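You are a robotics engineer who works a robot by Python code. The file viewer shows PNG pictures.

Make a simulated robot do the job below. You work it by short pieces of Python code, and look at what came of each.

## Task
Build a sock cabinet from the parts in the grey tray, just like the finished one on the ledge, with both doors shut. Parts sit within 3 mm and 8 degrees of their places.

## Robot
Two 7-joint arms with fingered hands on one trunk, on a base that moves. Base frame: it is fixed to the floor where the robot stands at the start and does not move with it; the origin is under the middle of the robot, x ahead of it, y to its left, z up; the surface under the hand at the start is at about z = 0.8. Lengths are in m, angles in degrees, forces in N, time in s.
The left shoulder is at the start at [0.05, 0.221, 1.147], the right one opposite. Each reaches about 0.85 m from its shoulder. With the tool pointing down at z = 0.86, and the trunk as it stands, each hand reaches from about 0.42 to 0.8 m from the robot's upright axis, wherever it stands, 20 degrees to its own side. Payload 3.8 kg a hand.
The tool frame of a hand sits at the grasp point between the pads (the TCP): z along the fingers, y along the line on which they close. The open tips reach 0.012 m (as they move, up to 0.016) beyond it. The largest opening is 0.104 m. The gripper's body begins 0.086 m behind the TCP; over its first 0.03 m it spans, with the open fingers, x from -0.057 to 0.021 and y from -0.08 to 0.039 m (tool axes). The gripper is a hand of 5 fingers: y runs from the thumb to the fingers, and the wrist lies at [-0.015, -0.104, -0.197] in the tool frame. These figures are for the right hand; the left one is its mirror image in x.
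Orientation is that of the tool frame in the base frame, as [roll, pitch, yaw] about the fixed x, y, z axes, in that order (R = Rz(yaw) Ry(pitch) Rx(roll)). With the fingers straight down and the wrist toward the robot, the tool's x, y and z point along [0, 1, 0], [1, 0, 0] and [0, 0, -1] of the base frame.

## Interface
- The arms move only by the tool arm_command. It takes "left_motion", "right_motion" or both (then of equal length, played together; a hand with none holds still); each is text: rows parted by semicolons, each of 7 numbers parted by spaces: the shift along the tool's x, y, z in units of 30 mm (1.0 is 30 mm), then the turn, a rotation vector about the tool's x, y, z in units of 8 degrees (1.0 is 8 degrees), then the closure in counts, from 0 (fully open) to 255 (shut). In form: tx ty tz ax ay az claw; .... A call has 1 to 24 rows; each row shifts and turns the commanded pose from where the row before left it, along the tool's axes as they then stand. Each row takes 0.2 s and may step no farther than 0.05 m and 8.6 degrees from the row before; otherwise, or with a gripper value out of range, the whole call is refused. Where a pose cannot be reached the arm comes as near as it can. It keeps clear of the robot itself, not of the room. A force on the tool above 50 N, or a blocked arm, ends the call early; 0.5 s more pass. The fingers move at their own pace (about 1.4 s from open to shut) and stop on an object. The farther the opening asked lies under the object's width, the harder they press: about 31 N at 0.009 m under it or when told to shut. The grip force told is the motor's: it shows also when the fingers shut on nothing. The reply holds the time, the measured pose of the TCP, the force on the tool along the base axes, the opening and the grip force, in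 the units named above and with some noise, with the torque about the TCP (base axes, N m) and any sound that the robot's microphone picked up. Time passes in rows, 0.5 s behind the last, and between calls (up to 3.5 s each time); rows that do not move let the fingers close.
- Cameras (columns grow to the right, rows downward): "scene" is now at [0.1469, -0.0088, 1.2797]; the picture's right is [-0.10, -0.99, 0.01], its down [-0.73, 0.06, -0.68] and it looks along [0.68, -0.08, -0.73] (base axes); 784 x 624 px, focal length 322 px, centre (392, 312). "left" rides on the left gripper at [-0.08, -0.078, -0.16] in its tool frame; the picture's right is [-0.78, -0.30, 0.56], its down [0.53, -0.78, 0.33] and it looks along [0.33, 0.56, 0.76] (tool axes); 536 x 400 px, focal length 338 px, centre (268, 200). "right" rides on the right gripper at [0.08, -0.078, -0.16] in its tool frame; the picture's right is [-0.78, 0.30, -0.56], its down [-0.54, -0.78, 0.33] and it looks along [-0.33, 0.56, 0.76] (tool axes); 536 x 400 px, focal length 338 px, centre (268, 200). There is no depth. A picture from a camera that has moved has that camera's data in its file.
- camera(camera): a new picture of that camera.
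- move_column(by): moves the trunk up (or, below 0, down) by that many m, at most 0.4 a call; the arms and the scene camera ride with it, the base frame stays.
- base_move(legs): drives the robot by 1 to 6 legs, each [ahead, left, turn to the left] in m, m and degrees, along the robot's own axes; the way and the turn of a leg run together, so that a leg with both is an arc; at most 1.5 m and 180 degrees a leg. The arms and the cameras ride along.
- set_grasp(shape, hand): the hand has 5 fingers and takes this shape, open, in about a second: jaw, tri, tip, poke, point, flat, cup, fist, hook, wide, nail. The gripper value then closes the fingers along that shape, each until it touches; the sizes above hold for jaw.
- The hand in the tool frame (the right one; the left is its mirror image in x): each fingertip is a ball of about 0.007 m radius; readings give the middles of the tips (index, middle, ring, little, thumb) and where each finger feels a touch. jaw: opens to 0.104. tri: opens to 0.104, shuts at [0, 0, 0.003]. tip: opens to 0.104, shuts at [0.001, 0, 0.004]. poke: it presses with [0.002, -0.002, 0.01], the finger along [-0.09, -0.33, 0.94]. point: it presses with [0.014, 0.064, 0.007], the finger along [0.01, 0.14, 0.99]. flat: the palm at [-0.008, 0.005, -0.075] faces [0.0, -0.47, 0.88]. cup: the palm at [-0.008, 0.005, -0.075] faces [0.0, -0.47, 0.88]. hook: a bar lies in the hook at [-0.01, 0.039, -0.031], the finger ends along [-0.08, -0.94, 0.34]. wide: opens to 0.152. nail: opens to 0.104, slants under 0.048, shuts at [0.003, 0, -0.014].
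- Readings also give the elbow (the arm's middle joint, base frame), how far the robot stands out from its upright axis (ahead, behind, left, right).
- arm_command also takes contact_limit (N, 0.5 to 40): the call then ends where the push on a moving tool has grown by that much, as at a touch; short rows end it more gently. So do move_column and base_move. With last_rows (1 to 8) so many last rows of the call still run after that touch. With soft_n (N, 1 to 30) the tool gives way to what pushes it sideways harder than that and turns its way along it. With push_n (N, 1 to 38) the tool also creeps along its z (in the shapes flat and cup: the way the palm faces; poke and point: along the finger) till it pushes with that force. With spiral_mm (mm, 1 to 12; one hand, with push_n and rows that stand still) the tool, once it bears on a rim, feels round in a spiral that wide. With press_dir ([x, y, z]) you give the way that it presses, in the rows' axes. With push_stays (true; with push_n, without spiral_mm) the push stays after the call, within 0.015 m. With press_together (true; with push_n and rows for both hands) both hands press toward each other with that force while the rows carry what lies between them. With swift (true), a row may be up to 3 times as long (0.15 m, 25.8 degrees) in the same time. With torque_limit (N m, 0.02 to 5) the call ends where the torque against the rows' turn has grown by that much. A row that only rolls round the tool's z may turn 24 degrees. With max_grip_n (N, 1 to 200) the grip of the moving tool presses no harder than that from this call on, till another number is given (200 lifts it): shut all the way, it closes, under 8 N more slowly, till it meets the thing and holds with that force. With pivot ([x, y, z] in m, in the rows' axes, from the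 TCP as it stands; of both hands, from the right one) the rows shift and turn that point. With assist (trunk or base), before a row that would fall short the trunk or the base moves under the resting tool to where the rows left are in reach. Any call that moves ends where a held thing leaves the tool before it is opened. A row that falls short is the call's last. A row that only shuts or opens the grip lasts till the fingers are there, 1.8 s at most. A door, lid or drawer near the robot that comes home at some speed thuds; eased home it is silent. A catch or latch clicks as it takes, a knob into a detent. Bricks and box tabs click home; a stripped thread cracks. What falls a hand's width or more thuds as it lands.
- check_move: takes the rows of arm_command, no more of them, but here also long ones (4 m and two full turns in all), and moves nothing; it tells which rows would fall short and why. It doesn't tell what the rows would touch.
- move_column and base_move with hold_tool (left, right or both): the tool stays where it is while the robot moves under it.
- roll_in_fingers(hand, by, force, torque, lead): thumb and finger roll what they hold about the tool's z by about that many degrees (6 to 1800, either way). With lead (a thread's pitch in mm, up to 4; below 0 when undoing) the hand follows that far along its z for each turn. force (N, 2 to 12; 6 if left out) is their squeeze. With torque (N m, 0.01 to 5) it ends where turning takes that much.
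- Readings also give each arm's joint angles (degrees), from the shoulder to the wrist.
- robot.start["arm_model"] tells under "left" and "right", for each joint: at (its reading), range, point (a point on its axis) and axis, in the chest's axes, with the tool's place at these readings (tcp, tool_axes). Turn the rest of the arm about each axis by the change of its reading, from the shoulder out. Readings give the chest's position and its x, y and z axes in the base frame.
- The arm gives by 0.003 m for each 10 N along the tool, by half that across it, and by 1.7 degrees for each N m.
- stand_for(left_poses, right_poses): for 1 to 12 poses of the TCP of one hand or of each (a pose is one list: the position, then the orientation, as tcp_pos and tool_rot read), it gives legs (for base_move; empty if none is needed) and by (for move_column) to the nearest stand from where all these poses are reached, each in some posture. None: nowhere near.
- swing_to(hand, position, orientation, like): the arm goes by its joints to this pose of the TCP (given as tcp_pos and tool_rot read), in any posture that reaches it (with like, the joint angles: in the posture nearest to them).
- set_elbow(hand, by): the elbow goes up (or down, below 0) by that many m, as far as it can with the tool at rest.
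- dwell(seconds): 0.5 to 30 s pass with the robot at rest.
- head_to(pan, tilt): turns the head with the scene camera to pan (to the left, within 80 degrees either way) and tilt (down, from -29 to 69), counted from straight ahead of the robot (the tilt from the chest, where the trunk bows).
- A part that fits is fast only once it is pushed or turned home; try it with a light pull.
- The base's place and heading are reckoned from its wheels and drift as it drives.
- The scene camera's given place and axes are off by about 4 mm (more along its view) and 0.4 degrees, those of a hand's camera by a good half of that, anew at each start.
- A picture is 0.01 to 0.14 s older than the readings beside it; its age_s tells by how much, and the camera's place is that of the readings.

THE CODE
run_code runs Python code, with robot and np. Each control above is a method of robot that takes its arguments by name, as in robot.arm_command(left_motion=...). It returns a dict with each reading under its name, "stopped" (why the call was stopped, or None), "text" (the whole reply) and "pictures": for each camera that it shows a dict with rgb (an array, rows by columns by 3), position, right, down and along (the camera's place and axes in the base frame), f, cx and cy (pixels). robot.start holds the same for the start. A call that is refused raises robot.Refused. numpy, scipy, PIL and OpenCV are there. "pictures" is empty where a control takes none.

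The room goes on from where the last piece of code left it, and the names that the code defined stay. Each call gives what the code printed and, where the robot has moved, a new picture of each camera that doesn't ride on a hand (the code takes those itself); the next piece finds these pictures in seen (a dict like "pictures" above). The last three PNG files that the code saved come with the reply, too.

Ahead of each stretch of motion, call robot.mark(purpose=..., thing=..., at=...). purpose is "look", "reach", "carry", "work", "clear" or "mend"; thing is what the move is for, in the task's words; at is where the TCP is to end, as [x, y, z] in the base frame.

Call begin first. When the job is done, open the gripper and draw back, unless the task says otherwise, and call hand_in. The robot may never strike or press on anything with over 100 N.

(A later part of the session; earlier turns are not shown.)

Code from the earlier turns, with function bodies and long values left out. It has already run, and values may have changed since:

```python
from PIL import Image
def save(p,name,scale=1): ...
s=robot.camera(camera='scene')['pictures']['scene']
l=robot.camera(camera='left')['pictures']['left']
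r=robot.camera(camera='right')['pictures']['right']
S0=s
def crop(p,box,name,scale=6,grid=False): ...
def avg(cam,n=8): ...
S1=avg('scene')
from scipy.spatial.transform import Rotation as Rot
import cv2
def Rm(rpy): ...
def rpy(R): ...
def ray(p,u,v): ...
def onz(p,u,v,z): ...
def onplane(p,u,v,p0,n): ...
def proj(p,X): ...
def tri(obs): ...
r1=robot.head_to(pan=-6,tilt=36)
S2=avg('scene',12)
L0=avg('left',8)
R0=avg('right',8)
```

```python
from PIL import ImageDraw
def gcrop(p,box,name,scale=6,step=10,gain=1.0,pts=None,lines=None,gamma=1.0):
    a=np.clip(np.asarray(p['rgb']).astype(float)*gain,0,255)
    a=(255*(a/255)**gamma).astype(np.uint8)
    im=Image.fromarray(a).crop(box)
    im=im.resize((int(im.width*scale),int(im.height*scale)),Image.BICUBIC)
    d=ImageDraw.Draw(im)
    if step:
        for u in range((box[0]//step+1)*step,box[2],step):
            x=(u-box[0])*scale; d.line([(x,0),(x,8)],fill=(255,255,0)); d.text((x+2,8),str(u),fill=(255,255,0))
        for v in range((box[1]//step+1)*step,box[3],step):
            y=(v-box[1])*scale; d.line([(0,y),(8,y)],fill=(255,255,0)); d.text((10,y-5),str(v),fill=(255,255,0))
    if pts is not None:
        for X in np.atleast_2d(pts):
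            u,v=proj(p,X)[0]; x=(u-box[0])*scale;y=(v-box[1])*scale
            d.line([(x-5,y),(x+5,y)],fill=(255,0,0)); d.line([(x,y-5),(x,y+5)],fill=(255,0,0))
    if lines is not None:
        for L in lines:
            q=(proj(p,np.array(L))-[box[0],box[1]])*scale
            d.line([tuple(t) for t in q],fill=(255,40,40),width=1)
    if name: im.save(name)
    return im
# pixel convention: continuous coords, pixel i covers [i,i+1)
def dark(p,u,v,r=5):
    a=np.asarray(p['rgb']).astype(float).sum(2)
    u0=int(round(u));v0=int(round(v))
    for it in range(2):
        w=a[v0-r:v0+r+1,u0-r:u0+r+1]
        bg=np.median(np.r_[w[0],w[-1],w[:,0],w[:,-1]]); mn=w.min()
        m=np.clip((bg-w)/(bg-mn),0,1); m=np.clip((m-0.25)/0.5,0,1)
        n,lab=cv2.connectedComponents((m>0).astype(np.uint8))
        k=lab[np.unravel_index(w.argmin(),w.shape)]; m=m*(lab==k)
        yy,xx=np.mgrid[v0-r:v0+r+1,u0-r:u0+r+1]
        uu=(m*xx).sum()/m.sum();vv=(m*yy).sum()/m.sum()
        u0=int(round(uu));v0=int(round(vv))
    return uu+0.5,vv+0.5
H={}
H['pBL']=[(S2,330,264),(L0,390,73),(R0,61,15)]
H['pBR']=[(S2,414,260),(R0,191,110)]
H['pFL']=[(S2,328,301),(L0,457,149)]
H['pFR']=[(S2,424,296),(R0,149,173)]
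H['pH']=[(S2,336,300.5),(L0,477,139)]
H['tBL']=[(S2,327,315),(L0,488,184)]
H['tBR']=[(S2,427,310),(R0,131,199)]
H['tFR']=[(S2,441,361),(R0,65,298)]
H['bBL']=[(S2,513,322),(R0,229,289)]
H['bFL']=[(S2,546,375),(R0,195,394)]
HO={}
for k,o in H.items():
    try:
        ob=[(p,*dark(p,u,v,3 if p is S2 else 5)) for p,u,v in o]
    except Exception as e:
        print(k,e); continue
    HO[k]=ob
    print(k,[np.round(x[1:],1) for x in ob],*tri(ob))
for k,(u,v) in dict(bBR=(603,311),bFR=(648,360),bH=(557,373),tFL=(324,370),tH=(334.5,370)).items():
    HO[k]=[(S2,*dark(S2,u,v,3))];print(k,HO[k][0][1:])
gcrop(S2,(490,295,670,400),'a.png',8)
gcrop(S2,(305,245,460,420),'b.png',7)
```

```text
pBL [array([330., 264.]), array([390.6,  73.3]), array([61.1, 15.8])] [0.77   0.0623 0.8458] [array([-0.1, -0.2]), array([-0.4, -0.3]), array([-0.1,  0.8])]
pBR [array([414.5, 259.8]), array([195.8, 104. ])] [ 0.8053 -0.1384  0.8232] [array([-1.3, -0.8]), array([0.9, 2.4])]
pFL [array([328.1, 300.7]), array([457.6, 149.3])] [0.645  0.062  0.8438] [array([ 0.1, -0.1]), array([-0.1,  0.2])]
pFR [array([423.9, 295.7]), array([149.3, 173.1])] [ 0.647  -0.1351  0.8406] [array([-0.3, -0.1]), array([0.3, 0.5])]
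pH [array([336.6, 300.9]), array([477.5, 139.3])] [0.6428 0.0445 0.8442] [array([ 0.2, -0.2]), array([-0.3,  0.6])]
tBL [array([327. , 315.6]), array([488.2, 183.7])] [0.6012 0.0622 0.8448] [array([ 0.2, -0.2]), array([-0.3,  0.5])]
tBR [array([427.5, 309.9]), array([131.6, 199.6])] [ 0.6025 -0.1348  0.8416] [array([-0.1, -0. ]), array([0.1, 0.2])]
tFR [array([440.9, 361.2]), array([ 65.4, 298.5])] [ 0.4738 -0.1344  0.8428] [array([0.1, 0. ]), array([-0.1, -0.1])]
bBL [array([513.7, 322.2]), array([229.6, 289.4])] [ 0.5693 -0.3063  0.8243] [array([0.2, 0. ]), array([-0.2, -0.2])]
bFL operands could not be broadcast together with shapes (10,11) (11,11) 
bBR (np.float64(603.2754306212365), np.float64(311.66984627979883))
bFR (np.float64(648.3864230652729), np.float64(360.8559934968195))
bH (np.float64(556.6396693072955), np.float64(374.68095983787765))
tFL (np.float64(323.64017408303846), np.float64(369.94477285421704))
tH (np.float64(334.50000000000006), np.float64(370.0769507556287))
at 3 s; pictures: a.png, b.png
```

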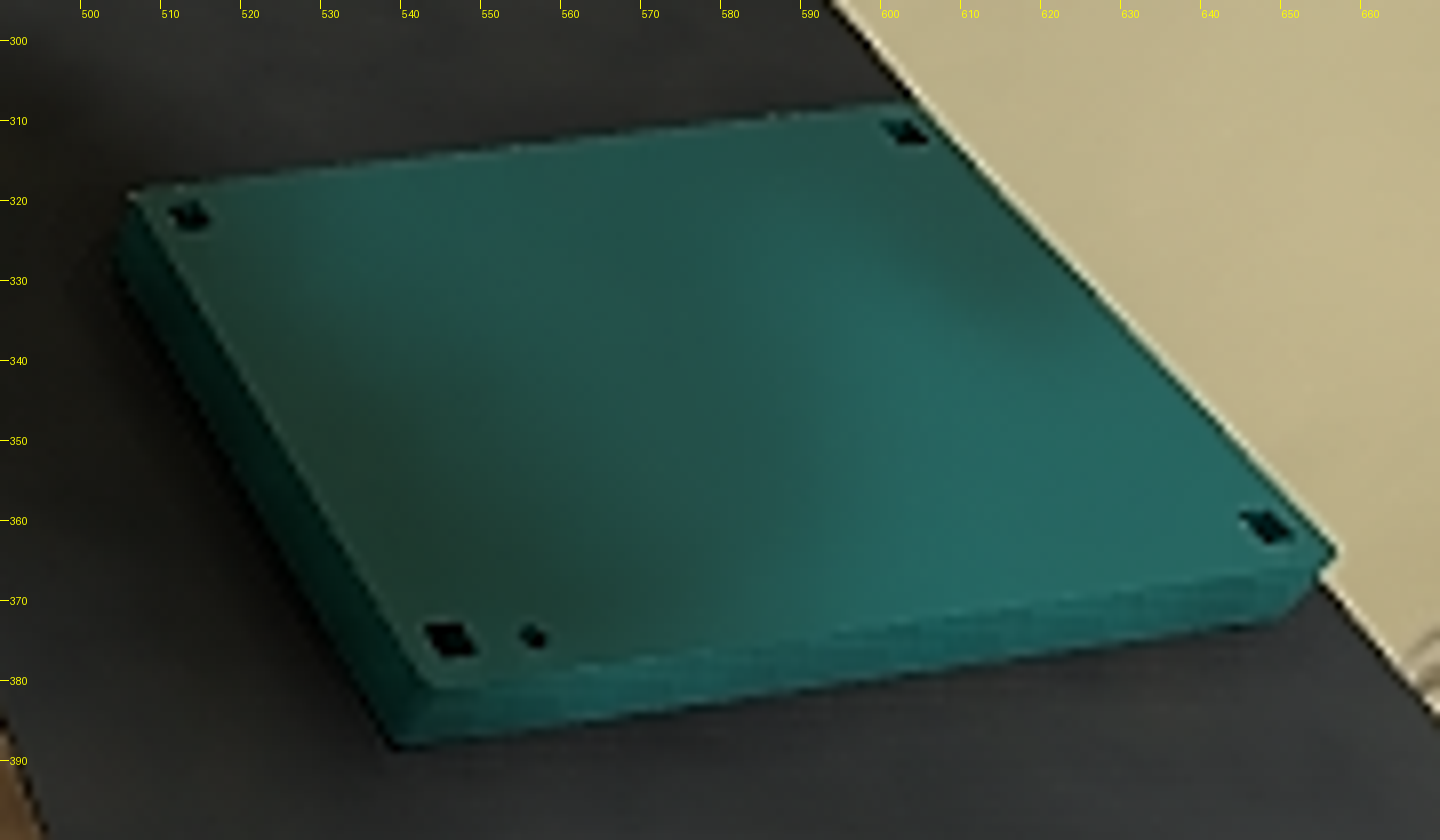

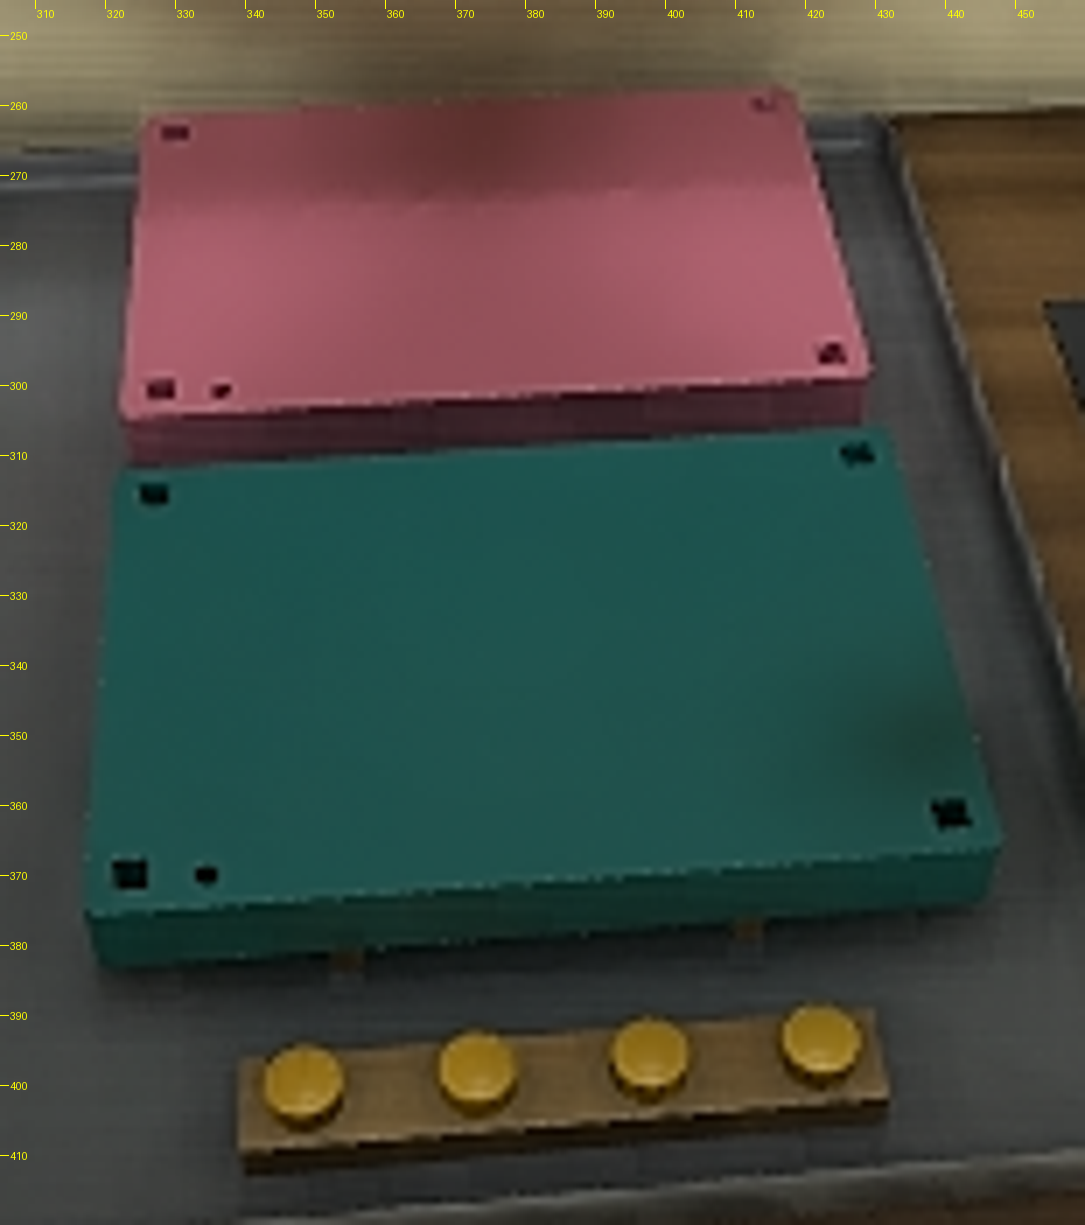

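```python
gcrop(S2,(110,325,290,435),'a.png',8,gain=1.6)
gcrop(S2,(145,225,305,365),'b.png',8,gain=1.3)
gcrop(L0,(200,60,536,400),'c.png',4,step=20)
```

```text
at 3 s; pictures: a.png, b.png, c.png
```

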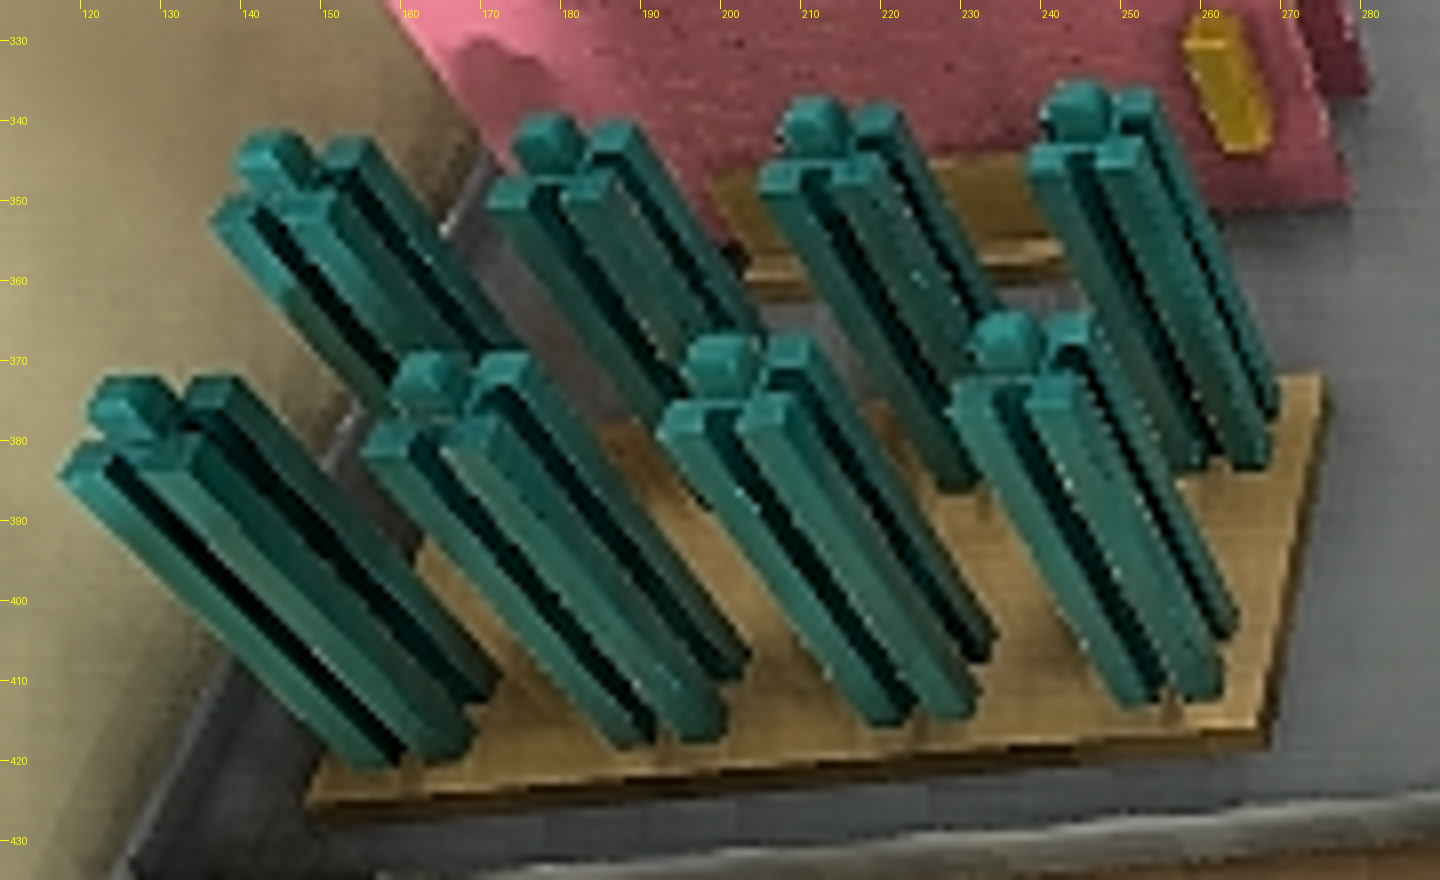

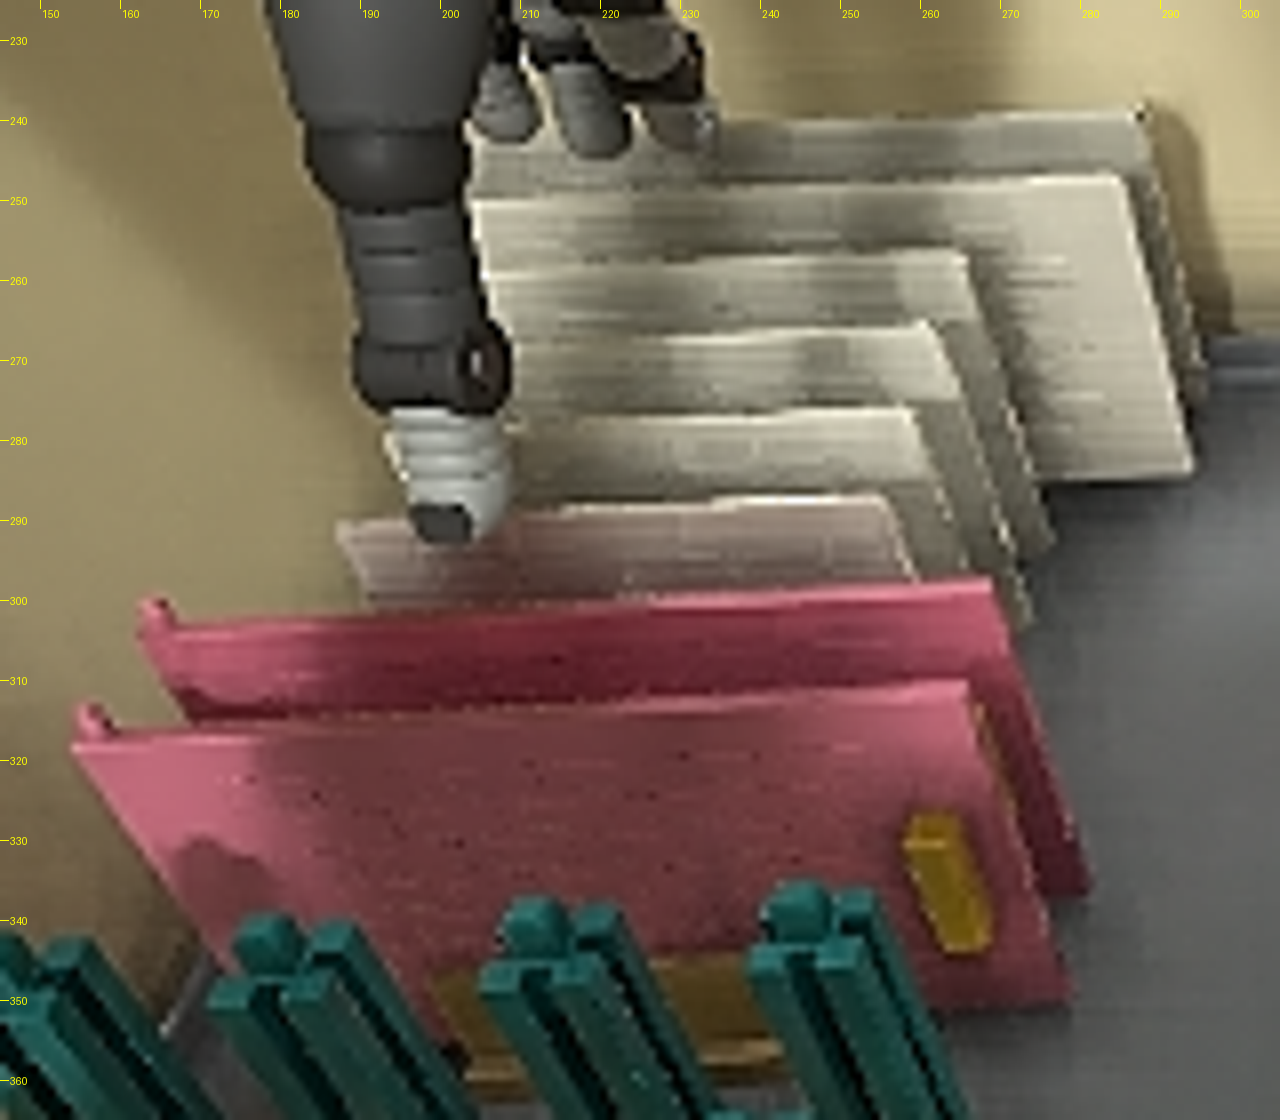

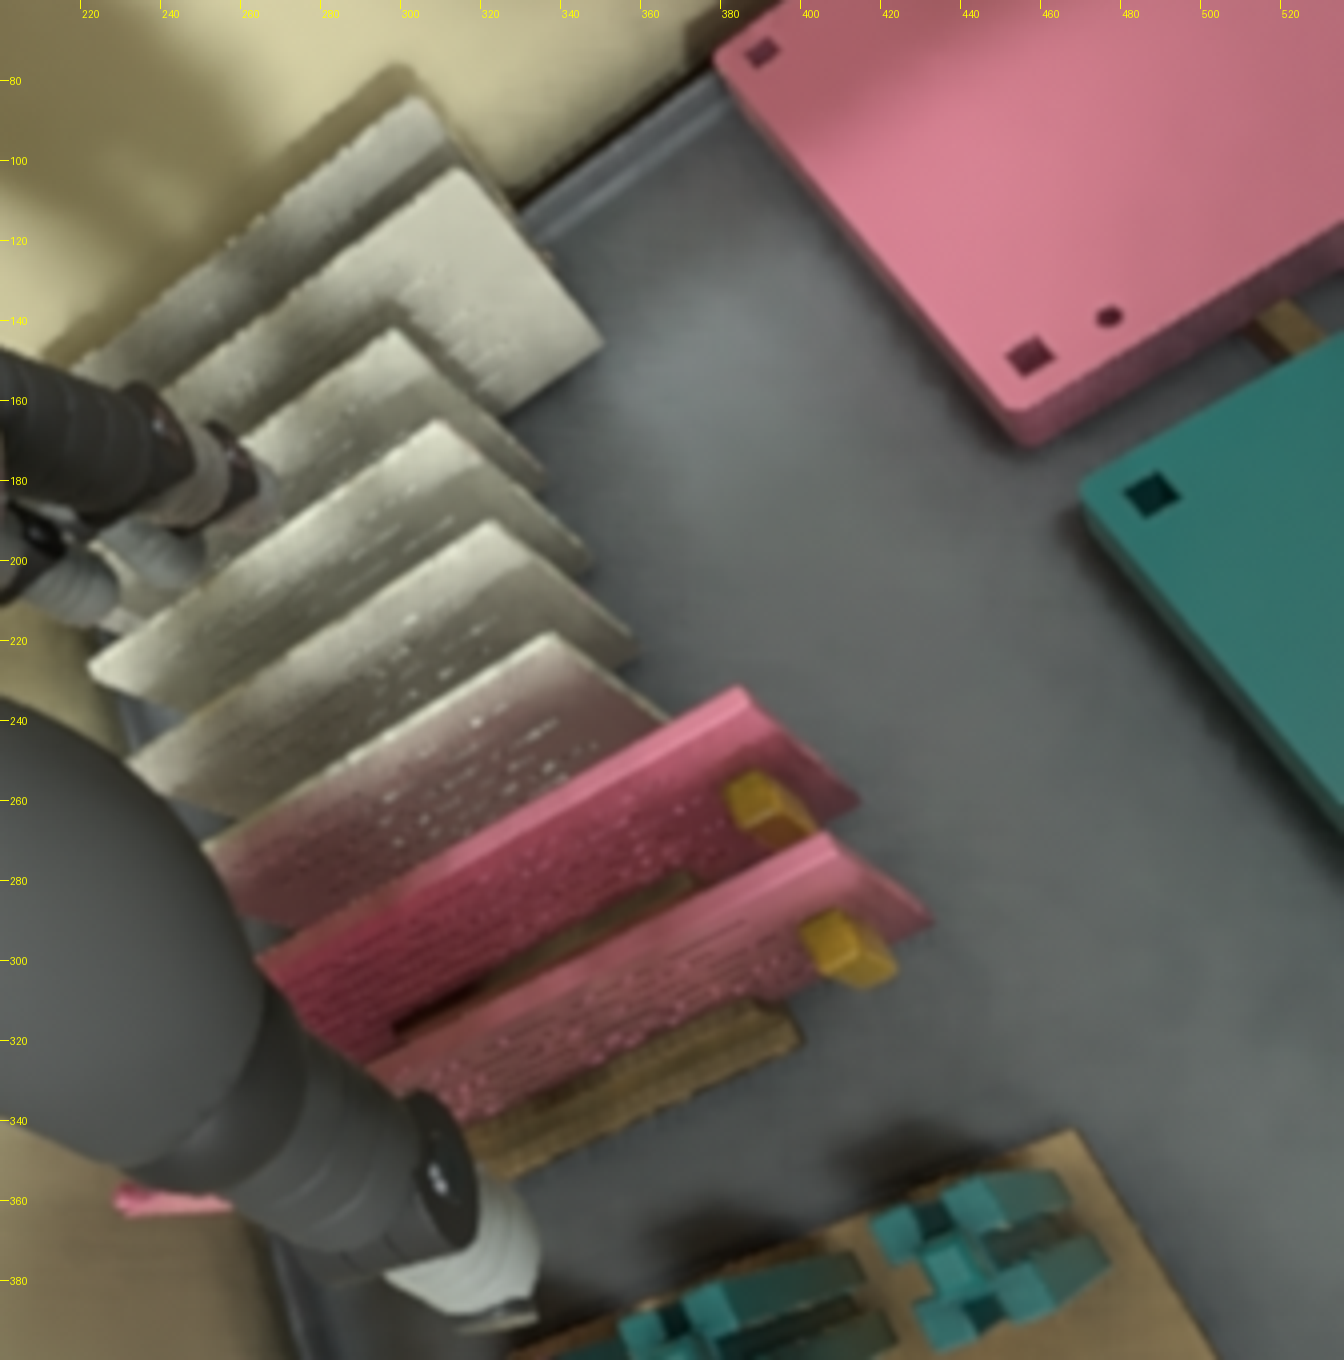

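```python
def T(name,*obs):
    X,res=tri(list(obs)); print(name,X,res); return X
T('back2 TR',(S2,288,239),(L0,304,84))
T('back1 TR',(S2,285,247),(L0,315,102))
T('back1 BR',(S2,294.3,284),(L0,350.5,146))
T('side4 TR',(S2,265.3,256.5),(L0,298.5,142))
T('side3 TR',(S2,261,265.3),(L0,309,165))
T('side2 TR',(S2,258.5,276),(L0,322.5,190))
T('side1 TR',(S2,255,287),(L0,337.5,218))
T('door2 TR',(S2,268.5,297),(L0,384.5,231.5))
T('door1 TR',(S2,265.7,310),(L0,406,268))
T('door2 BR',(S2,281.5,336.5),(L0,415,260))
T('door1 BR',(S2,279,350),(L0,433.5,289.5))
T('door1 TL',(S2,154,318.5),(L0,230,363))
T('door1 pin',(S2,156,314),(L0,230,358))
T('post peg',(S2,243.5,337.5),(L0,437,376))
T('board BR',(S2,275.5,371.5),(L0,469,342))
print('side1 TL',onz(S2,187,290.5,0.912))
for n,(u,v) in dict(tblFR=(689,409),tblBR=(561,256),matFL=(505,424),matBL=(454.5,288.5),matBR=(582,282),tblFL=(133,458)).items(): print(n,onz(S2,u,v,0.802))
for k in ['bBL','bBR','bFR','bH']: print(k,onz(*HO[k][0],0.824))
HO['bFL']=[(S2,*dark(S2,546,375,4))];print(onz(*HO['bFL'][0],0.824))
gcrop(S1,(320,330,620,470),'a.png',4,step=20)
gcrop(S2,(200,0,560,190),'b.png',4,step=20)
gcrop(R0,(236,0,536,260),'c.png',4,step=20)
```

```text
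back2 TR [0.77   0.1432 0.9145] [array([-0.3,  0.2]), array([ 0.2, -0.7])]
back1 TR [0.7347 0.1436 0.9178] [array([ 0.1, -0.1]), array([-0.1,  0.1])]
back1 BR [0.7357 0.1439 0.8197] [array([ 0.1, -0. ]), array([-0. ,  0.1])]
side4 TR [0.706  0.1777 0.9162] [array([ 0.3, -0.2]), array([-0.4,  0.6])]
side3 TR [0.6727 0.1787 0.9192] [array([ 0.7, -0.3]), array([-0.8,  1.2])]
side2 TR [0.6439 0.1788 0.9158] [array([ 0.7, -0.2]), array([-0.9,  1.1])]
side1 TR [0.6128 0.1788 0.9153] [array([ 1. , -0.3]), array([-1.3,  1.5])]
door2 TR [0.5819 0.1506 0.9165] [array([ 0.7, -0.2]), array([-1. ,  1.3])]
door1 TR [0.5513 0.1507 0.9148] [array([ 0.6, -0.2]), array([-0.9,  1.1])]
door2 BR [0.5798 0.1506 0.8173] [array([ 0.5, -0.2]), array([-0.6,  0.7])]
door1 BR [0.5487 0.151  0.8148] [array([ 0.7, -0.3]), array([-0.9,  1.1])]
door1 TL [0.5489 0.3243 0.9122] [array([0.9, 0.2]), array([-1.4,  0.6])]
door1 pin [0.5508 0.3179 0.9197] [array([1.3, 0.3]), array([-2. ,  0.9])]
post peg [0.4845 0.1674 0.9239] [array([ 1.7, -0.3]), array([-2.8,  2.7])]
board BR [0.4991 0.1491 0.8165] [array([ 1. , -0.3]), array([-1.4,  1.5])]
side1 TL [0.6169 0.2981 0.912 ]
tblFR [ 0.3678 -0.5375  0.802 ]
tblBR [ 0.8161 -0.5393  0.802 ]
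matFL [ 0.3722 -0.2211  0.802 ]
matBL [ 0.7088 -0.2228  0.802 ]
matBR [ 0.7058 -0.5371  0.802 ]
tblFL [0.3746 0.3369 0.802 ]
bBL [ 0.5696 -0.3061  0.824 ]
bBR [ 0.5822 -0.5052  0.824 ]
bFR [ 0.4534 -0.5132  0.824 ]
bH [ 0.4406 -0.3329  0.824 ]
[ 0.4417 -0.3146  0.824 ]
at 3 s; pictures: a.png, b.png, c.png
```

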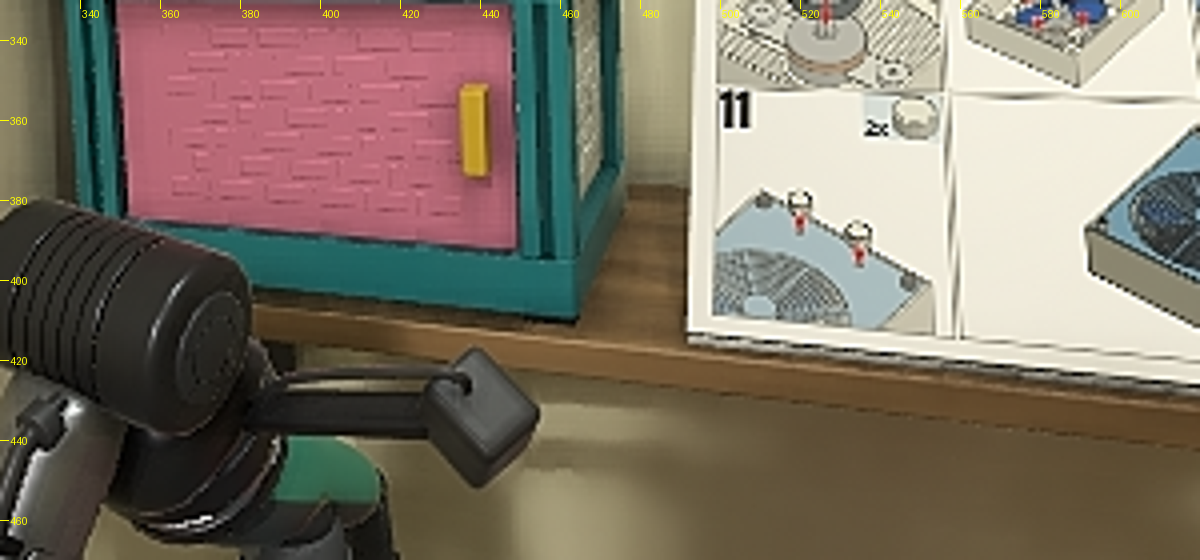

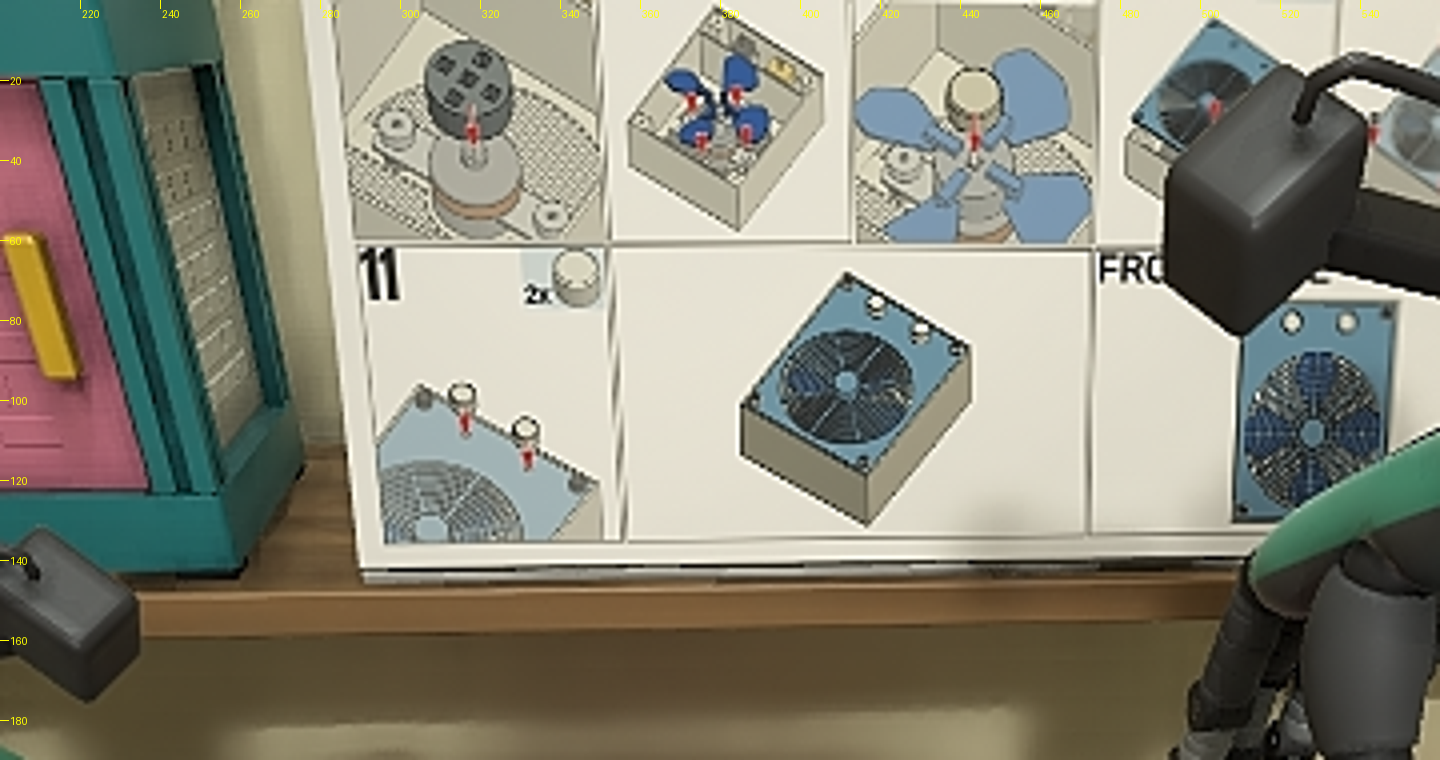

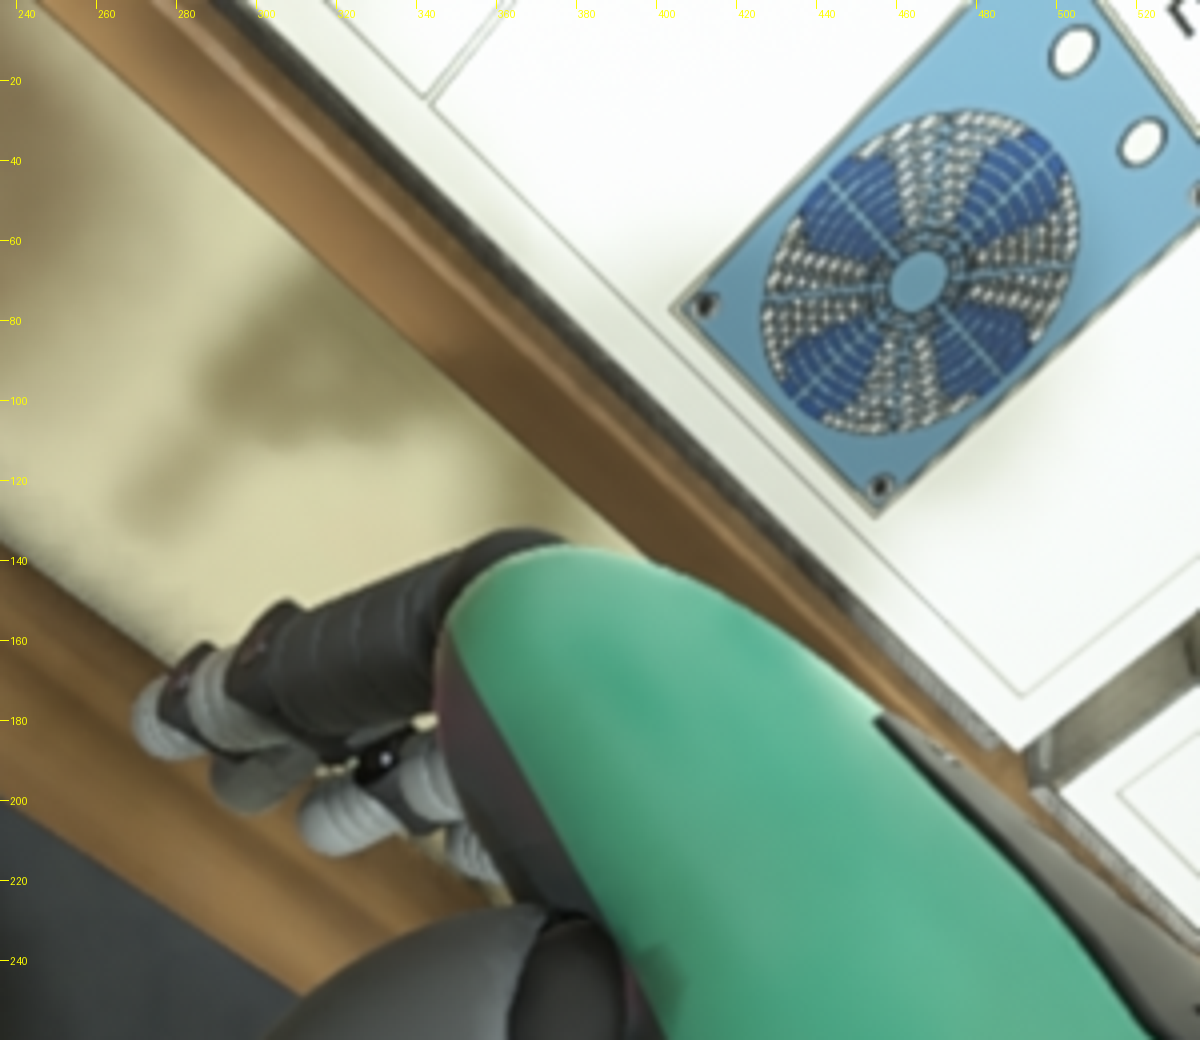

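```python
def plane(p,a,b):
    o,d1=ray(p,*a);_,d2=ray(p,*b);n=np.cross(d1,d2);return o,n/np.linalg.norm(n)
def isect(p,a,pl): return onplane(p,*a,*pl)
pl=plane(S2,(240,159),(500,155))
print('ledge bottom',isect(R0,(246,0),pl),isect(R0,(397,140),pl))
print('ledge bottom L',isect(L0,(0,165),pl),isect(L0,(148,0),pl))
pl=plane(S2,(240,148.5),(500,144))
print('ledge top',isect(R0,(275,0),pl),isect(R0,(433,165),pl))
T('fan scr',(S2,510.5,127.5),(R0,412,76))
# model front plane
for x in (0.645,0.655,0.665):
    print(x)
    for n,(u,v) in dict(botR=(464.5,409),baseTopR=(464,395),shBotR=(461.7,330),shTopR=(461.5,315.5),roofBotR=(459.5,248.5),roofTopR=(459,233),roofTopL=(331.5,245.5),shTopL=(336,316.5),captop=(453,227)).items():
        print('  ',n,onplane(S1,u,v,[x,0,0],[1,0,0]))
print('wall corner', ray(S1,366,240),ray(S1,355,0), onplane(S1,366,240,[0.82,0,0],[1,0,0]))
```

```text
ledge bottom [ 0.6313 -0.1191  1.123 ] [ 0.6315 -0.2649  1.1222]
ledge bottom L [-1.1416 -1.5461  1.704 ] [2.1898 0.563  0.6092]
ledge top [ 0.6244 -0.1327  1.1397] [ 0.5954 -0.2718  1.1483]
fan scr [ 0.6543 -0.2388  1.1527] [array([-0.3,  0. ]), array([0.4, 0.3])]
0.645
   botR [0.645  0.1189 1.1391]
   baseTopR [0.645  0.119  1.1618]
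   shBotR [0.645  0.1193 1.2646]
   shTopR [0.645  0.1189 1.2869]
   roofBotR [0.645  0.1187 1.3878]
   roofTopR [0.645  0.1187 1.4106]
   roofTopL [0.645  0.3399 1.4119]
   shTopL [0.645  0.3408 1.2871]
   captop [0.645  0.1273 1.4203]
0.655
   botR [0.655  0.1207 1.135 ]
   baseTopR [0.655  0.1208 1.1581]
   shBotR [0.655  0.1211 1.2629]
   shTopR [0.655  0.1207 1.2858]
   roofBotR [0.655  0.1204 1.3887]
   roofTopR [0.655  0.1204 1.4119]
   roofTopL [0.655  0.3461 1.4132]
   shTopL [0.655  0.3471 1.286 ]
   captop [0.655  0.1292 1.4218]
0.665
   botR [0.665  0.1224 1.1308]
   baseTopR [0.665  0.1225 1.1544]
   shBotR [0.665  0.1228 1.2613]
   shTopR [0.665  0.1224 1.2846]
   roofBotR [0.665  0.1221 1.3895]
   roofTopR [0.665  0.1222 1.4132]
   roofTopL [0.665  0.3523 1.4146]
   shTopL [0.665  0.3533 1.2848]
   captop [0.665  0.1311 1.4233]
wall corner (array([0.1536, 0.0337, 1.3452]), array([0.8921, 0.4337, 0.1266])) (array([0.1536, 0.0337, 1.3452]), array([0.7054, 0.3347, 0.6248])) [0.82   0.3577 1.4398]
at 3 s; pictures: none, as the robot has not moved
```

```python
import time
for uv in [(268,535),(262,575),(255,618)]: print('floor/wall',onz(S0,*uv,0))
for uv in [(680,376),(780,371)]: print('floor/backwall',onz(S0,*uv,0))
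print('leg',onz(S0,527,508,0),onz(S0,275,533,0))
for z in (0.2,0.3,0.4): print('base front',onz(S0,410,566,z),onz(S0,490,593,z))
AM=robot.start['arm_model']
def fk(hand,q,chest):
    m=AM[hand];cp,cR=chest
    R=np.eye(3);t=np.zeros(3);pts=[];axs=[]
    for i in range(7):
        a=np.array(m['axis'][i]);p=np.array(m['point'][i])
        pts.append(R@p+t);axs.append(R@a)
        Ri=Rot.from_rotvec(a/np.linalg.norm(a)*np.radians(q[i]-m['at'][i])).as_matrix()
        t=R@(p-Ri@p)+t;R=R@Ri
    tcp=R@np.array(m['tcp'])+t;TR=R@np.array(m['tool_axes']).T
    return cp+cR@tcp,cR@TR,[cp+cR@p for p in pts],[cR@a for a in axs]
def chest_of(r): return np.array(r['chest position']),np.array(r['chest axes']).T
ch0=chest_of(r1)
for h in ('left','right'):
    p,R,pts,axs=fk(h,r1[h+'_joint angles'],ch0);print(h,p,rpy(R));print(np.array(pts))
def toolR(yaw,tilt,pitch=0):
    # yaw 0: closing axis along +x (fingers far side); tilt: fingers point toward the tool's +x side (index side up)
    R0_=np.array([[0,1,0],[1,0,0],[0,0,-1.]]).T
    return Rot.from_euler('z',yaw,degrees=True).as_matrix()@R0_@Rot.from_euler('y',tilt,degrees=True).as_matrix()@Rot.from_euler('x',-pitch,degrees=True).as_matrix()
print(toolR(0,35))
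def pose(p,R): return [float(x) for x in p]+[float(x) for x in rpy(R)]
tests=dict(postFL=([0.43,0.31,0.90],toolR(0,35)),postBL=([0.485,0.31,0.90],toolR(0,35)),door=([0.55,0.24,0.90],toolR(0,35)),side4=([0.705,0.24,0.90],toolR(0,35)),back2=([0.77,0.235,0.90],toolR(0,40)),
 plFL=([0.44,-0.315,0.91],toolR(-90,35)),plFL0=([0.44,-0.315,0.91],toolR(0,35)),plBR=([0.58,-0.505,1.06],toolR(-90,35)),plBR0=([0.58,-0.505,1.06],toolR(0,35)),pink=([0.706,-0.036,0.825],toolR(0,0)))
for k,(p,R) in tests.items():
    o=robot.stand_for(right_poses=[pose(p,R)]);print(k,o['text'])
print(robot.stand_for(right_poses=[pose(p,R) for p,R in tests.values()])['text'])
```

```text
floor/wall [0.3735 0.36   0.    ]
floor/wall [0.2711 0.3618 0.    ]
floor/wall [0.1752 0.3651 0.    ]
floor/backwall [ 0.8144 -1.4444  0.    ]
floor/backwall [ 0.796 -1.944  0.   ]
leg [ 0.365  -0.5226  0.    ] [0.3768 0.3379 0.    ]
base front [ 0.2318 -0.0807  0.2   ] [ 0.1582 -0.2754  0.2   ]
base front [ 0.224  -0.0741  0.3   ] [ 0.1571 -0.2507  0.3   ]
base front [ 0.2161 -0.0674  0.4   ] [ 0.1561 -0.226   0.4   ]
left [0.5609 0.2011 1.0089] [-179.9352   -0.0508   89.9874]
[[0.0501 0.1523 1.1474]
 [0.0501 0.2213 1.1474]
 [0.1061 0.2392 1.0825]
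 [0.2596 0.2769 0.9495]
 [0.3397 0.2604 1.0215]
 [0.4567 0.2159 1.2062]
 [0.4898 0.2159 1.1622]]
right [ 0.5002 -0.2061  1.0904] [179.993   -0.0196  90.1016]
[[ 0.0501 -0.1518  1.1474]
 [ 0.0501 -0.2209  1.1474]
 [ 0.1004 -0.2896  1.127 ]
 [ 0.24   -0.4385  1.0952]
 [ 0.307  -0.3794  1.1577]
 [ 0.3958 -0.2214  1.2876]
 [ 0.4289 -0.2213  1.2436]]
[[ 0.      1.      0.    ]
 [ 0.8192  0.      0.5736]
 [ 0.5736  0.     -0.8192]]
postFL legs: []
by: -0.2
postBL legs: []
by: -0.2
door legs: []
by: -0.2
side4 legs: [[0.0, 0.0, 30.0]]
by: -0.1
back2 legs: [[0.0, 0.0, 30.0]]
by: -0.2
plFL legs: []
by: 0.0
plFL0 legs: []
by: 0.0
plBR legs: []
by: 0.0
plBR0 legs: [[0.0, -0.15, 0.0]]
by: 0.0
pink legs: [[0.0, 0.0, 15.0]]
by: -0.1
legs: None
by: None
at 3 s; pictures: scene
```

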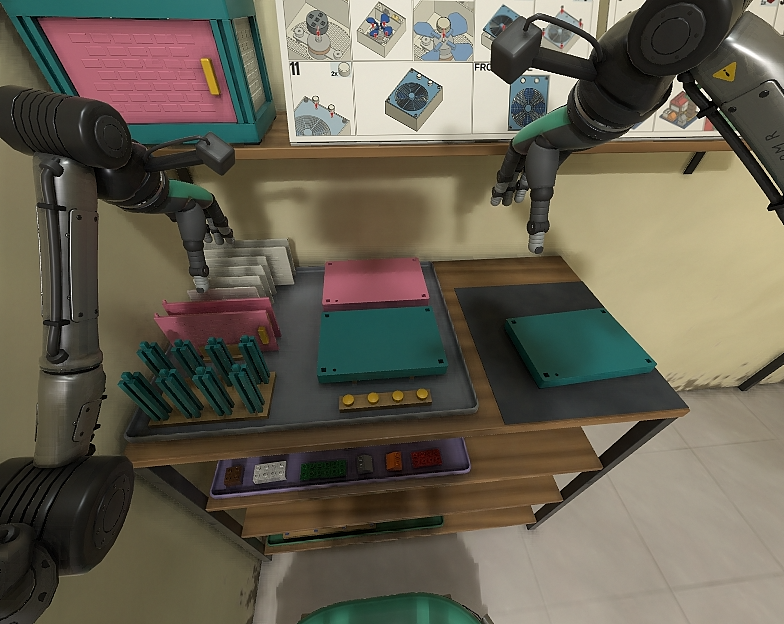

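```python
def Rz(d): return Rot.from_euler('z',d,degrees=True).as_matrix()
def _rv(a,th):
    K=np.array([[0,-a[2],a[1]],[a[2],0,-a[0]],[-a[1],a[0],0]]);return np.eye(3)+np.sin(th)*K+(1-np.cos(th))*K@K
_M={h:dict(ax=[np.array(a)/np.linalg.norm(a) for a in AM[h]['axis']],pt=[np.array(a) for a in AM[h]['point']],at=np.array(AM[h]['at']),tcp=np.array(AM[h]['tcp']),TA=Rot.from_matrix(np.array(AM[h]['tool_axes']).T).as_matrix(),lo=np.array(AM[h]['range'])[:,0],hi=np.array(AM[h]['range'])[:,1]) for h in AM}
def fkc(hand,q):
    m=_M[hand];R=np.eye(3);t=np.zeros(3);pts=[];axs=[]
    for i in range(7):
        a=m['ax'][i];p=m['pt'][i];pts.append(R@p+t);axs.append(R@a)
        Ri=_rv(a,np.radians(q[i]-m['at'][i]));t=R@(p-Ri@p)+t;R=R@Ri
    return R@m['tcp']+t,R@m['TA'],np.array(pts),np.array(axs)
def ik(hand,p,R,chest,q0,iters=60,center=0.0):
    m=_M[hand];cp,cR=chest;p=cR.T@(np.array(p)-cp);R=cR.T@R;q=np.array(q0,float)
    mid=(m['lo']+m['hi'])/2;hr=(m['hi']-m['lo'])/2
    for it in range(iters):
        P,Q,pts,axs=fkc(hand,q)
        e=np.r_[p-P,0.2*Rot.from_matrix(R@Q.T).as_rotvec()]
        J=np.r_[np.cross(axs,P-pts).T,0.2*axs.T]
        free=np.ones(7)
        for k in range(3):
            Jf=J*free;Ji=Jf.T@np.linalg.inv(Jf@Jf.T+1e-5*np.eye(6))
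            dq=Ji@e
            if center and it<iters-8:
                x=(q-mid)/hr; dq+=(np.eye(7)-Ji@Jf)@(-center*x**5*free)
            dq=np.degrees(dq);s=np.abs(dq).max()
            if s>15:dq*=15/s
            bad=((q<=m['lo']+1e-6)&(dq<0))|((q>=m['hi']-1e-6)&(dq>0))
            if not bad.any():break
            free[bad]=0
        q=np.clip(q+dq,m['lo'],m['hi'])
        if not center and np.linalg.norm(e)<1e-5:break
    P,Q,pts,axs=fkc(hand,q);e=np.linalg.norm(np.r_[p-P,0.2*Rot.from_matrix(R@Q.T).as_rotvec()])
    return q,e,cp+pts@cR.T
def margin(hand,q): m=_M[hand];return np.minimum(q-m['lo'],m['hi']-q)
def chest_at(x,y,h,dz=0): return (np.array([x,y,dz])+Rz(h)@ch0[0],Rz(h)@ch0[1])
qR0=np.array(r1['right_joint angles']);qL0=np.array(r1['left_joint angles'])
t0=time.time()
tests=dict(postFL=([0.43,0.31,0.90],toolR(0,35)),postBL=([0.485,0.31,0.90],toolR(0,35)),postFR=([0.43,0.165,0.90],toolR(0,35)),door=([0.55,0.24,0.90],toolR(0,35)),side4=([0.705,0.24,0.90],toolR(0,35)),back2=([0.77,0.22,0.90],toolR(0,40)),
 plFL=([0.44,-0.315,0.91],toolR(-90,35)),plFL0=([0.44,-0.315,0.91],toolR(0,35)),plBR=([0.58,-0.505,1.06],toolR(-90,35)),plBR0=([0.58,-0.505,1.06],toolR(0,35)),plBack=([0.576,-0.405,0.91],toolR(0,35)),plDoor=([0.447,-0.41,0.91],toolR(0,35)),pink=([0.706,-0.036,0.825],toolR(0,0)),plate=([0.51,-0.41,1.07],toolR(0,0)))
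for st in [(0,0,0,0),(0.1,0,0,0),(0.08,0,20,0),(0.08,0,30,0)]:
    print(st)
    for k,(p,R) in tests.items():
        q,e,pts=ik('right',p,R,chest_at(*st),qR0,center=0.5)
        print('  ',k,q.round(0),round(e,4),'m',margin('right',q).min().round(0),'elb',pts[3].round(2))
print(time.time()-t0)
```

```text
(0, 0, 0, 0)
   postFL [  98.  -12. -106.   85. -139.   56.  -49.] 0.0 m 11.0 elb [ 0.33 -0.13  1.14]
   postBL [  96.  -12. -104.   74. -136.   50.  -59.] 0.0 m 11.0 elb [ 0.33 -0.13  1.13]
   postFR [  95.   18. -104.  113. -148.   59.  -51.] 0.0 m 16.0 elb [ 0.34 -0.28  1.13]
   door [  95.   -0. -102.   75. -133.   44.  -69.] 0.0 m 23.0 elb [ 0.34 -0.19  1.12]
   side4 [  85.  -23.  -90.    7.  -94.   33. -135.] 0.0833 m 0.0 elb [ 0.3  -0.08  1.09]
   back2 [  79.  -23.  -78.    3.  -94.   31. -148.] 0.1483 m 0.0 elb [ 0.3  -0.08  1.07]
   plFL [  95.   73. -105.  138. -147.  104.  -13.] 0.0 m 6.0 elb [ 0.16 -0.49  1.13]
   plFL0 [  87.  100.  -95.  118.  -68.   31. -168.] 0.0 m 4.0 elb [ 0.03 -0.51  1.15]
   plBR [ 104.   77.  -86.   99. -134.   85.  -57.] 0.0 m 30.0 elb [ 0.14 -0.5   1.16]
   plBR0 [  50.   56.    8.   59. -104.   90. -172.] 0.0866 m 0.0 elb [ 0.18 -0.47  1.05]
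   plBack [  23.   68.  -10.   77.  -80.   57. -172.] 0.0834 m 0.0 elb [ 0.11 -0.49  1.04]
   plDoor [ 166.  122. -147.  105.  -88.   66. -172.] 0.0119 m 0.0 elb [ 0.02 -0.48  1.01]
   pink [  92.    8. -104.   48. -116.   49. -124.] 0.0 m 31.0 elb [ 0.34 -0.23  1.11]
   plate [  89.   84.  -61.  105.  -99.   75. -159.] 0.0 m 13.0 elb [ 0.11 -0.51  1.15]
(0.1, 0, 0, 0)
   postFL [ 103.  -16. -108.   98. -141.   67.  -34.] 0.0 m 7.0 elb [ 0.42 -0.11  1.16]
   postBL [ 100.  -13. -107.   91. -140.   61.  -42.] 0.0 m 10.0 elb [ 0.43 -0.13  1.15]
   postFR [ 107.    9. -113.  128. -150.   69.  -29.] 0.0 m 14.0 elb [ 0.44 -0.24  1.18]
   door [  99.    2. -106.   97. -142.   55.  -50.] 0.0 m 22.0 elb [ 0.44 -0.2   1.14]
   side4 [  93.   -6. -100.   59. -124.   38.  -84.] 0.0 m 17.0 elb [ 0.44 -0.16  1.12]
   back2 [  88.  -10.  -95.   37. -106.   29. -110.] 0.0 m 13.0 elb [ 0.43 -0.14  1.1 ]
   plFL [ 104.   68. -119.  144. -138.  115.    1.] 0.0504 m 0.0 elb [ 0.28 -0.48  1.15]
   plFL0 [ 108.  124. -114.  134.  -75.   41. -172.] 0.0 m 0.0 elb [ 0.01 -0.48  1.11]
   plBR [  23.  119.  -18.  121. -117.   67.  -41.] 0.0 m 23.0 elb [ 0.14 -0.48  1.29]
   plBR0 [ 170.   99. -140.   85.  -70.   74. -172.] 0.0271 m 0.0 elb [ 0.16 -0.51  1.11]
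   plBack [ 152.  105. -147.  102.  -74.   49. -172.] 0.0156 m 0.0 elb [ 0.13 -0.51  1.08]
   plDoor [ 167.  145. -138.  118.  -94.   86. -172.] 0.0644 m 0.0 elb [ 0.09 -0.4   0.93]
   pink [  95.   24. -107.   85. -129.   59. -102.] 0.0 m 35.0 elb [ 0.43 -0.31  1.12]
   plate [  72.  109.  -46.  123.  -85.   66. -159.] 0.0 m 13.0 elb [ 0.09 -0.5   1.2 ]
(0.08, 0, 20, 0)
   postFL [ 110.    2. -114.  110. -139.   71.  -22.] 0.0 m 25.0 elb [ 0.47 -0.08  1.2 ]
   postBL [ 106.    8. -112.  105. -141.   66.  -31.] 0.0 m 23.0 elb [ 0.48 -0.1   1.18]
   postFR [ 107.   30. -117.  138. -153.   78.  -24.] 0.0 m 6.0 elb [ 0.49 -0.22  1.17]
   door [  98.   27. -106.  111. -147.   63.  -44.] 0.0 m 17.0 elb [ 0.5  -0.2   1.14]
   side4 [  93.   26.  -98.   81. -135.   45.  -71.] 0.0 m 29.0 elb [ 0.49 -0.19  1.12]
   back2 [  89.   26.  -94.   68. -127.   34.  -83.] 0.0 m 37.0 elb [ 0.49 -0.19  1.1 ]
   plFL [ -22.  121.   -4.  144. -118.   97.   22.] 0.0879 m 0.0 elb [ 0.38 -0.39  1.26]
   plFL0 [  95.  147. -103.  135.  -71.   43. -172.] 0.033 m 0.0 elb [ 0.05 -0.44  1.15]
   plBR [  74.  133.  -66.  126. -122.   71.  -51.] 0.0 m 14.0 elb [ 0.13 -0.46  1.23]
   plBR0 [ 155.  116. -101.   83.  -83.   94. -172.] 0.0484 m 0.0 elb [ 0.25 -0.47  1.06]
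   plBack [ 137.  131. -119.  104.  -81.   63. -172.] 0.0414 m 0.0 elb [ 0.17 -0.46  1.03]
   plDoor [ 130.  147. -104.  116.  -83.   79. -172.] 0.0517 m 0.0 elb [ 0.09 -0.43  1.02]
   pink [  89.   55.  -99.  101. -137.   65.  -98.] 0.0 m 27.0 elb [ 0.46 -0.33  1.11]
   plate [ 106.  134.  -70.  127.  -87.   77. -167.] 0.0 m 5.0 elb [ 0.11 -0.47  1.13]
(0.08, 0, 30, 0)
   postFL [ 112.   12. -117.  117. -139.   76.  -16.] 0.0 m 25.0 elb [ 0.5  -0.05  1.2 ]
   postBL [ 107.   20. -114.  113. -143.   71.  -26.] 0.0 m 21.0 elb [ 0.51 -0.09  1.18]
   postFR [ 104.   41. -117.  144. -155.   85.  -23.] 0.0054 m 0.0 elb [ 0.53 -0.2   1.16]
   door [  96.   41. -104.  120. -150.   68.  -42.] 0.0 m 14.0 elb [ 0.53 -0.2   1.13]
   side4 [  89.   42.  -94.   93. -140.   50.  -67.] 0.0 m 24.0 elb [ 0.52 -0.2   1.11]
   back2 [  84.   43.  -87.   81. -135.   39.  -78.] 0.0 m 29.0 elb [ 0.52 -0.21  1.09]
   plFL [ -16.  126.  -22.  144. -116.   90.   30.] 0.109 m 0.0 elb [ 0.43 -0.33  1.29]
   plFL0 [  68.  147.  -96.  133.  -58.   30. -172.] 0.0844 m 0.0 elb [ 0.15 -0.43  1.26]
   plBR [  94.  147.  -77.  128. -125.   76.  -63.] 0.0 m 0.0 elb [ 0.13 -0.44  1.17]
   plBR0 [ 158.  122.  -75.   79.  -98.  113. -172.] 0.0628 m 0.0 elb [ 0.3  -0.43  1.04]
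   plBack [ 128.  147. -103.  107.  -82.   68. -172.] 0.0346 m 0.0 elb [ 0.16 -0.42  1.03]
   plDoor [ 124.  147.  -97.  106.  -80.   87. -172.] 0.0925 m 0.0 elb [ 0.15 -0.43  1.04]
   pink [  78.   71.  -88.  110. -140.   67.  -97.] 0.0 m 24.0 elb [ 0.47 -0.34  1.11]
   plate [ 117.  147.  -70.  127.  -90.   87. -172.] 0.0033 m 0.0 elb [ 0.13 -0.43  1.08]
4.018621206283569
at 3 s; pictures: none, as the robot has not moved
```

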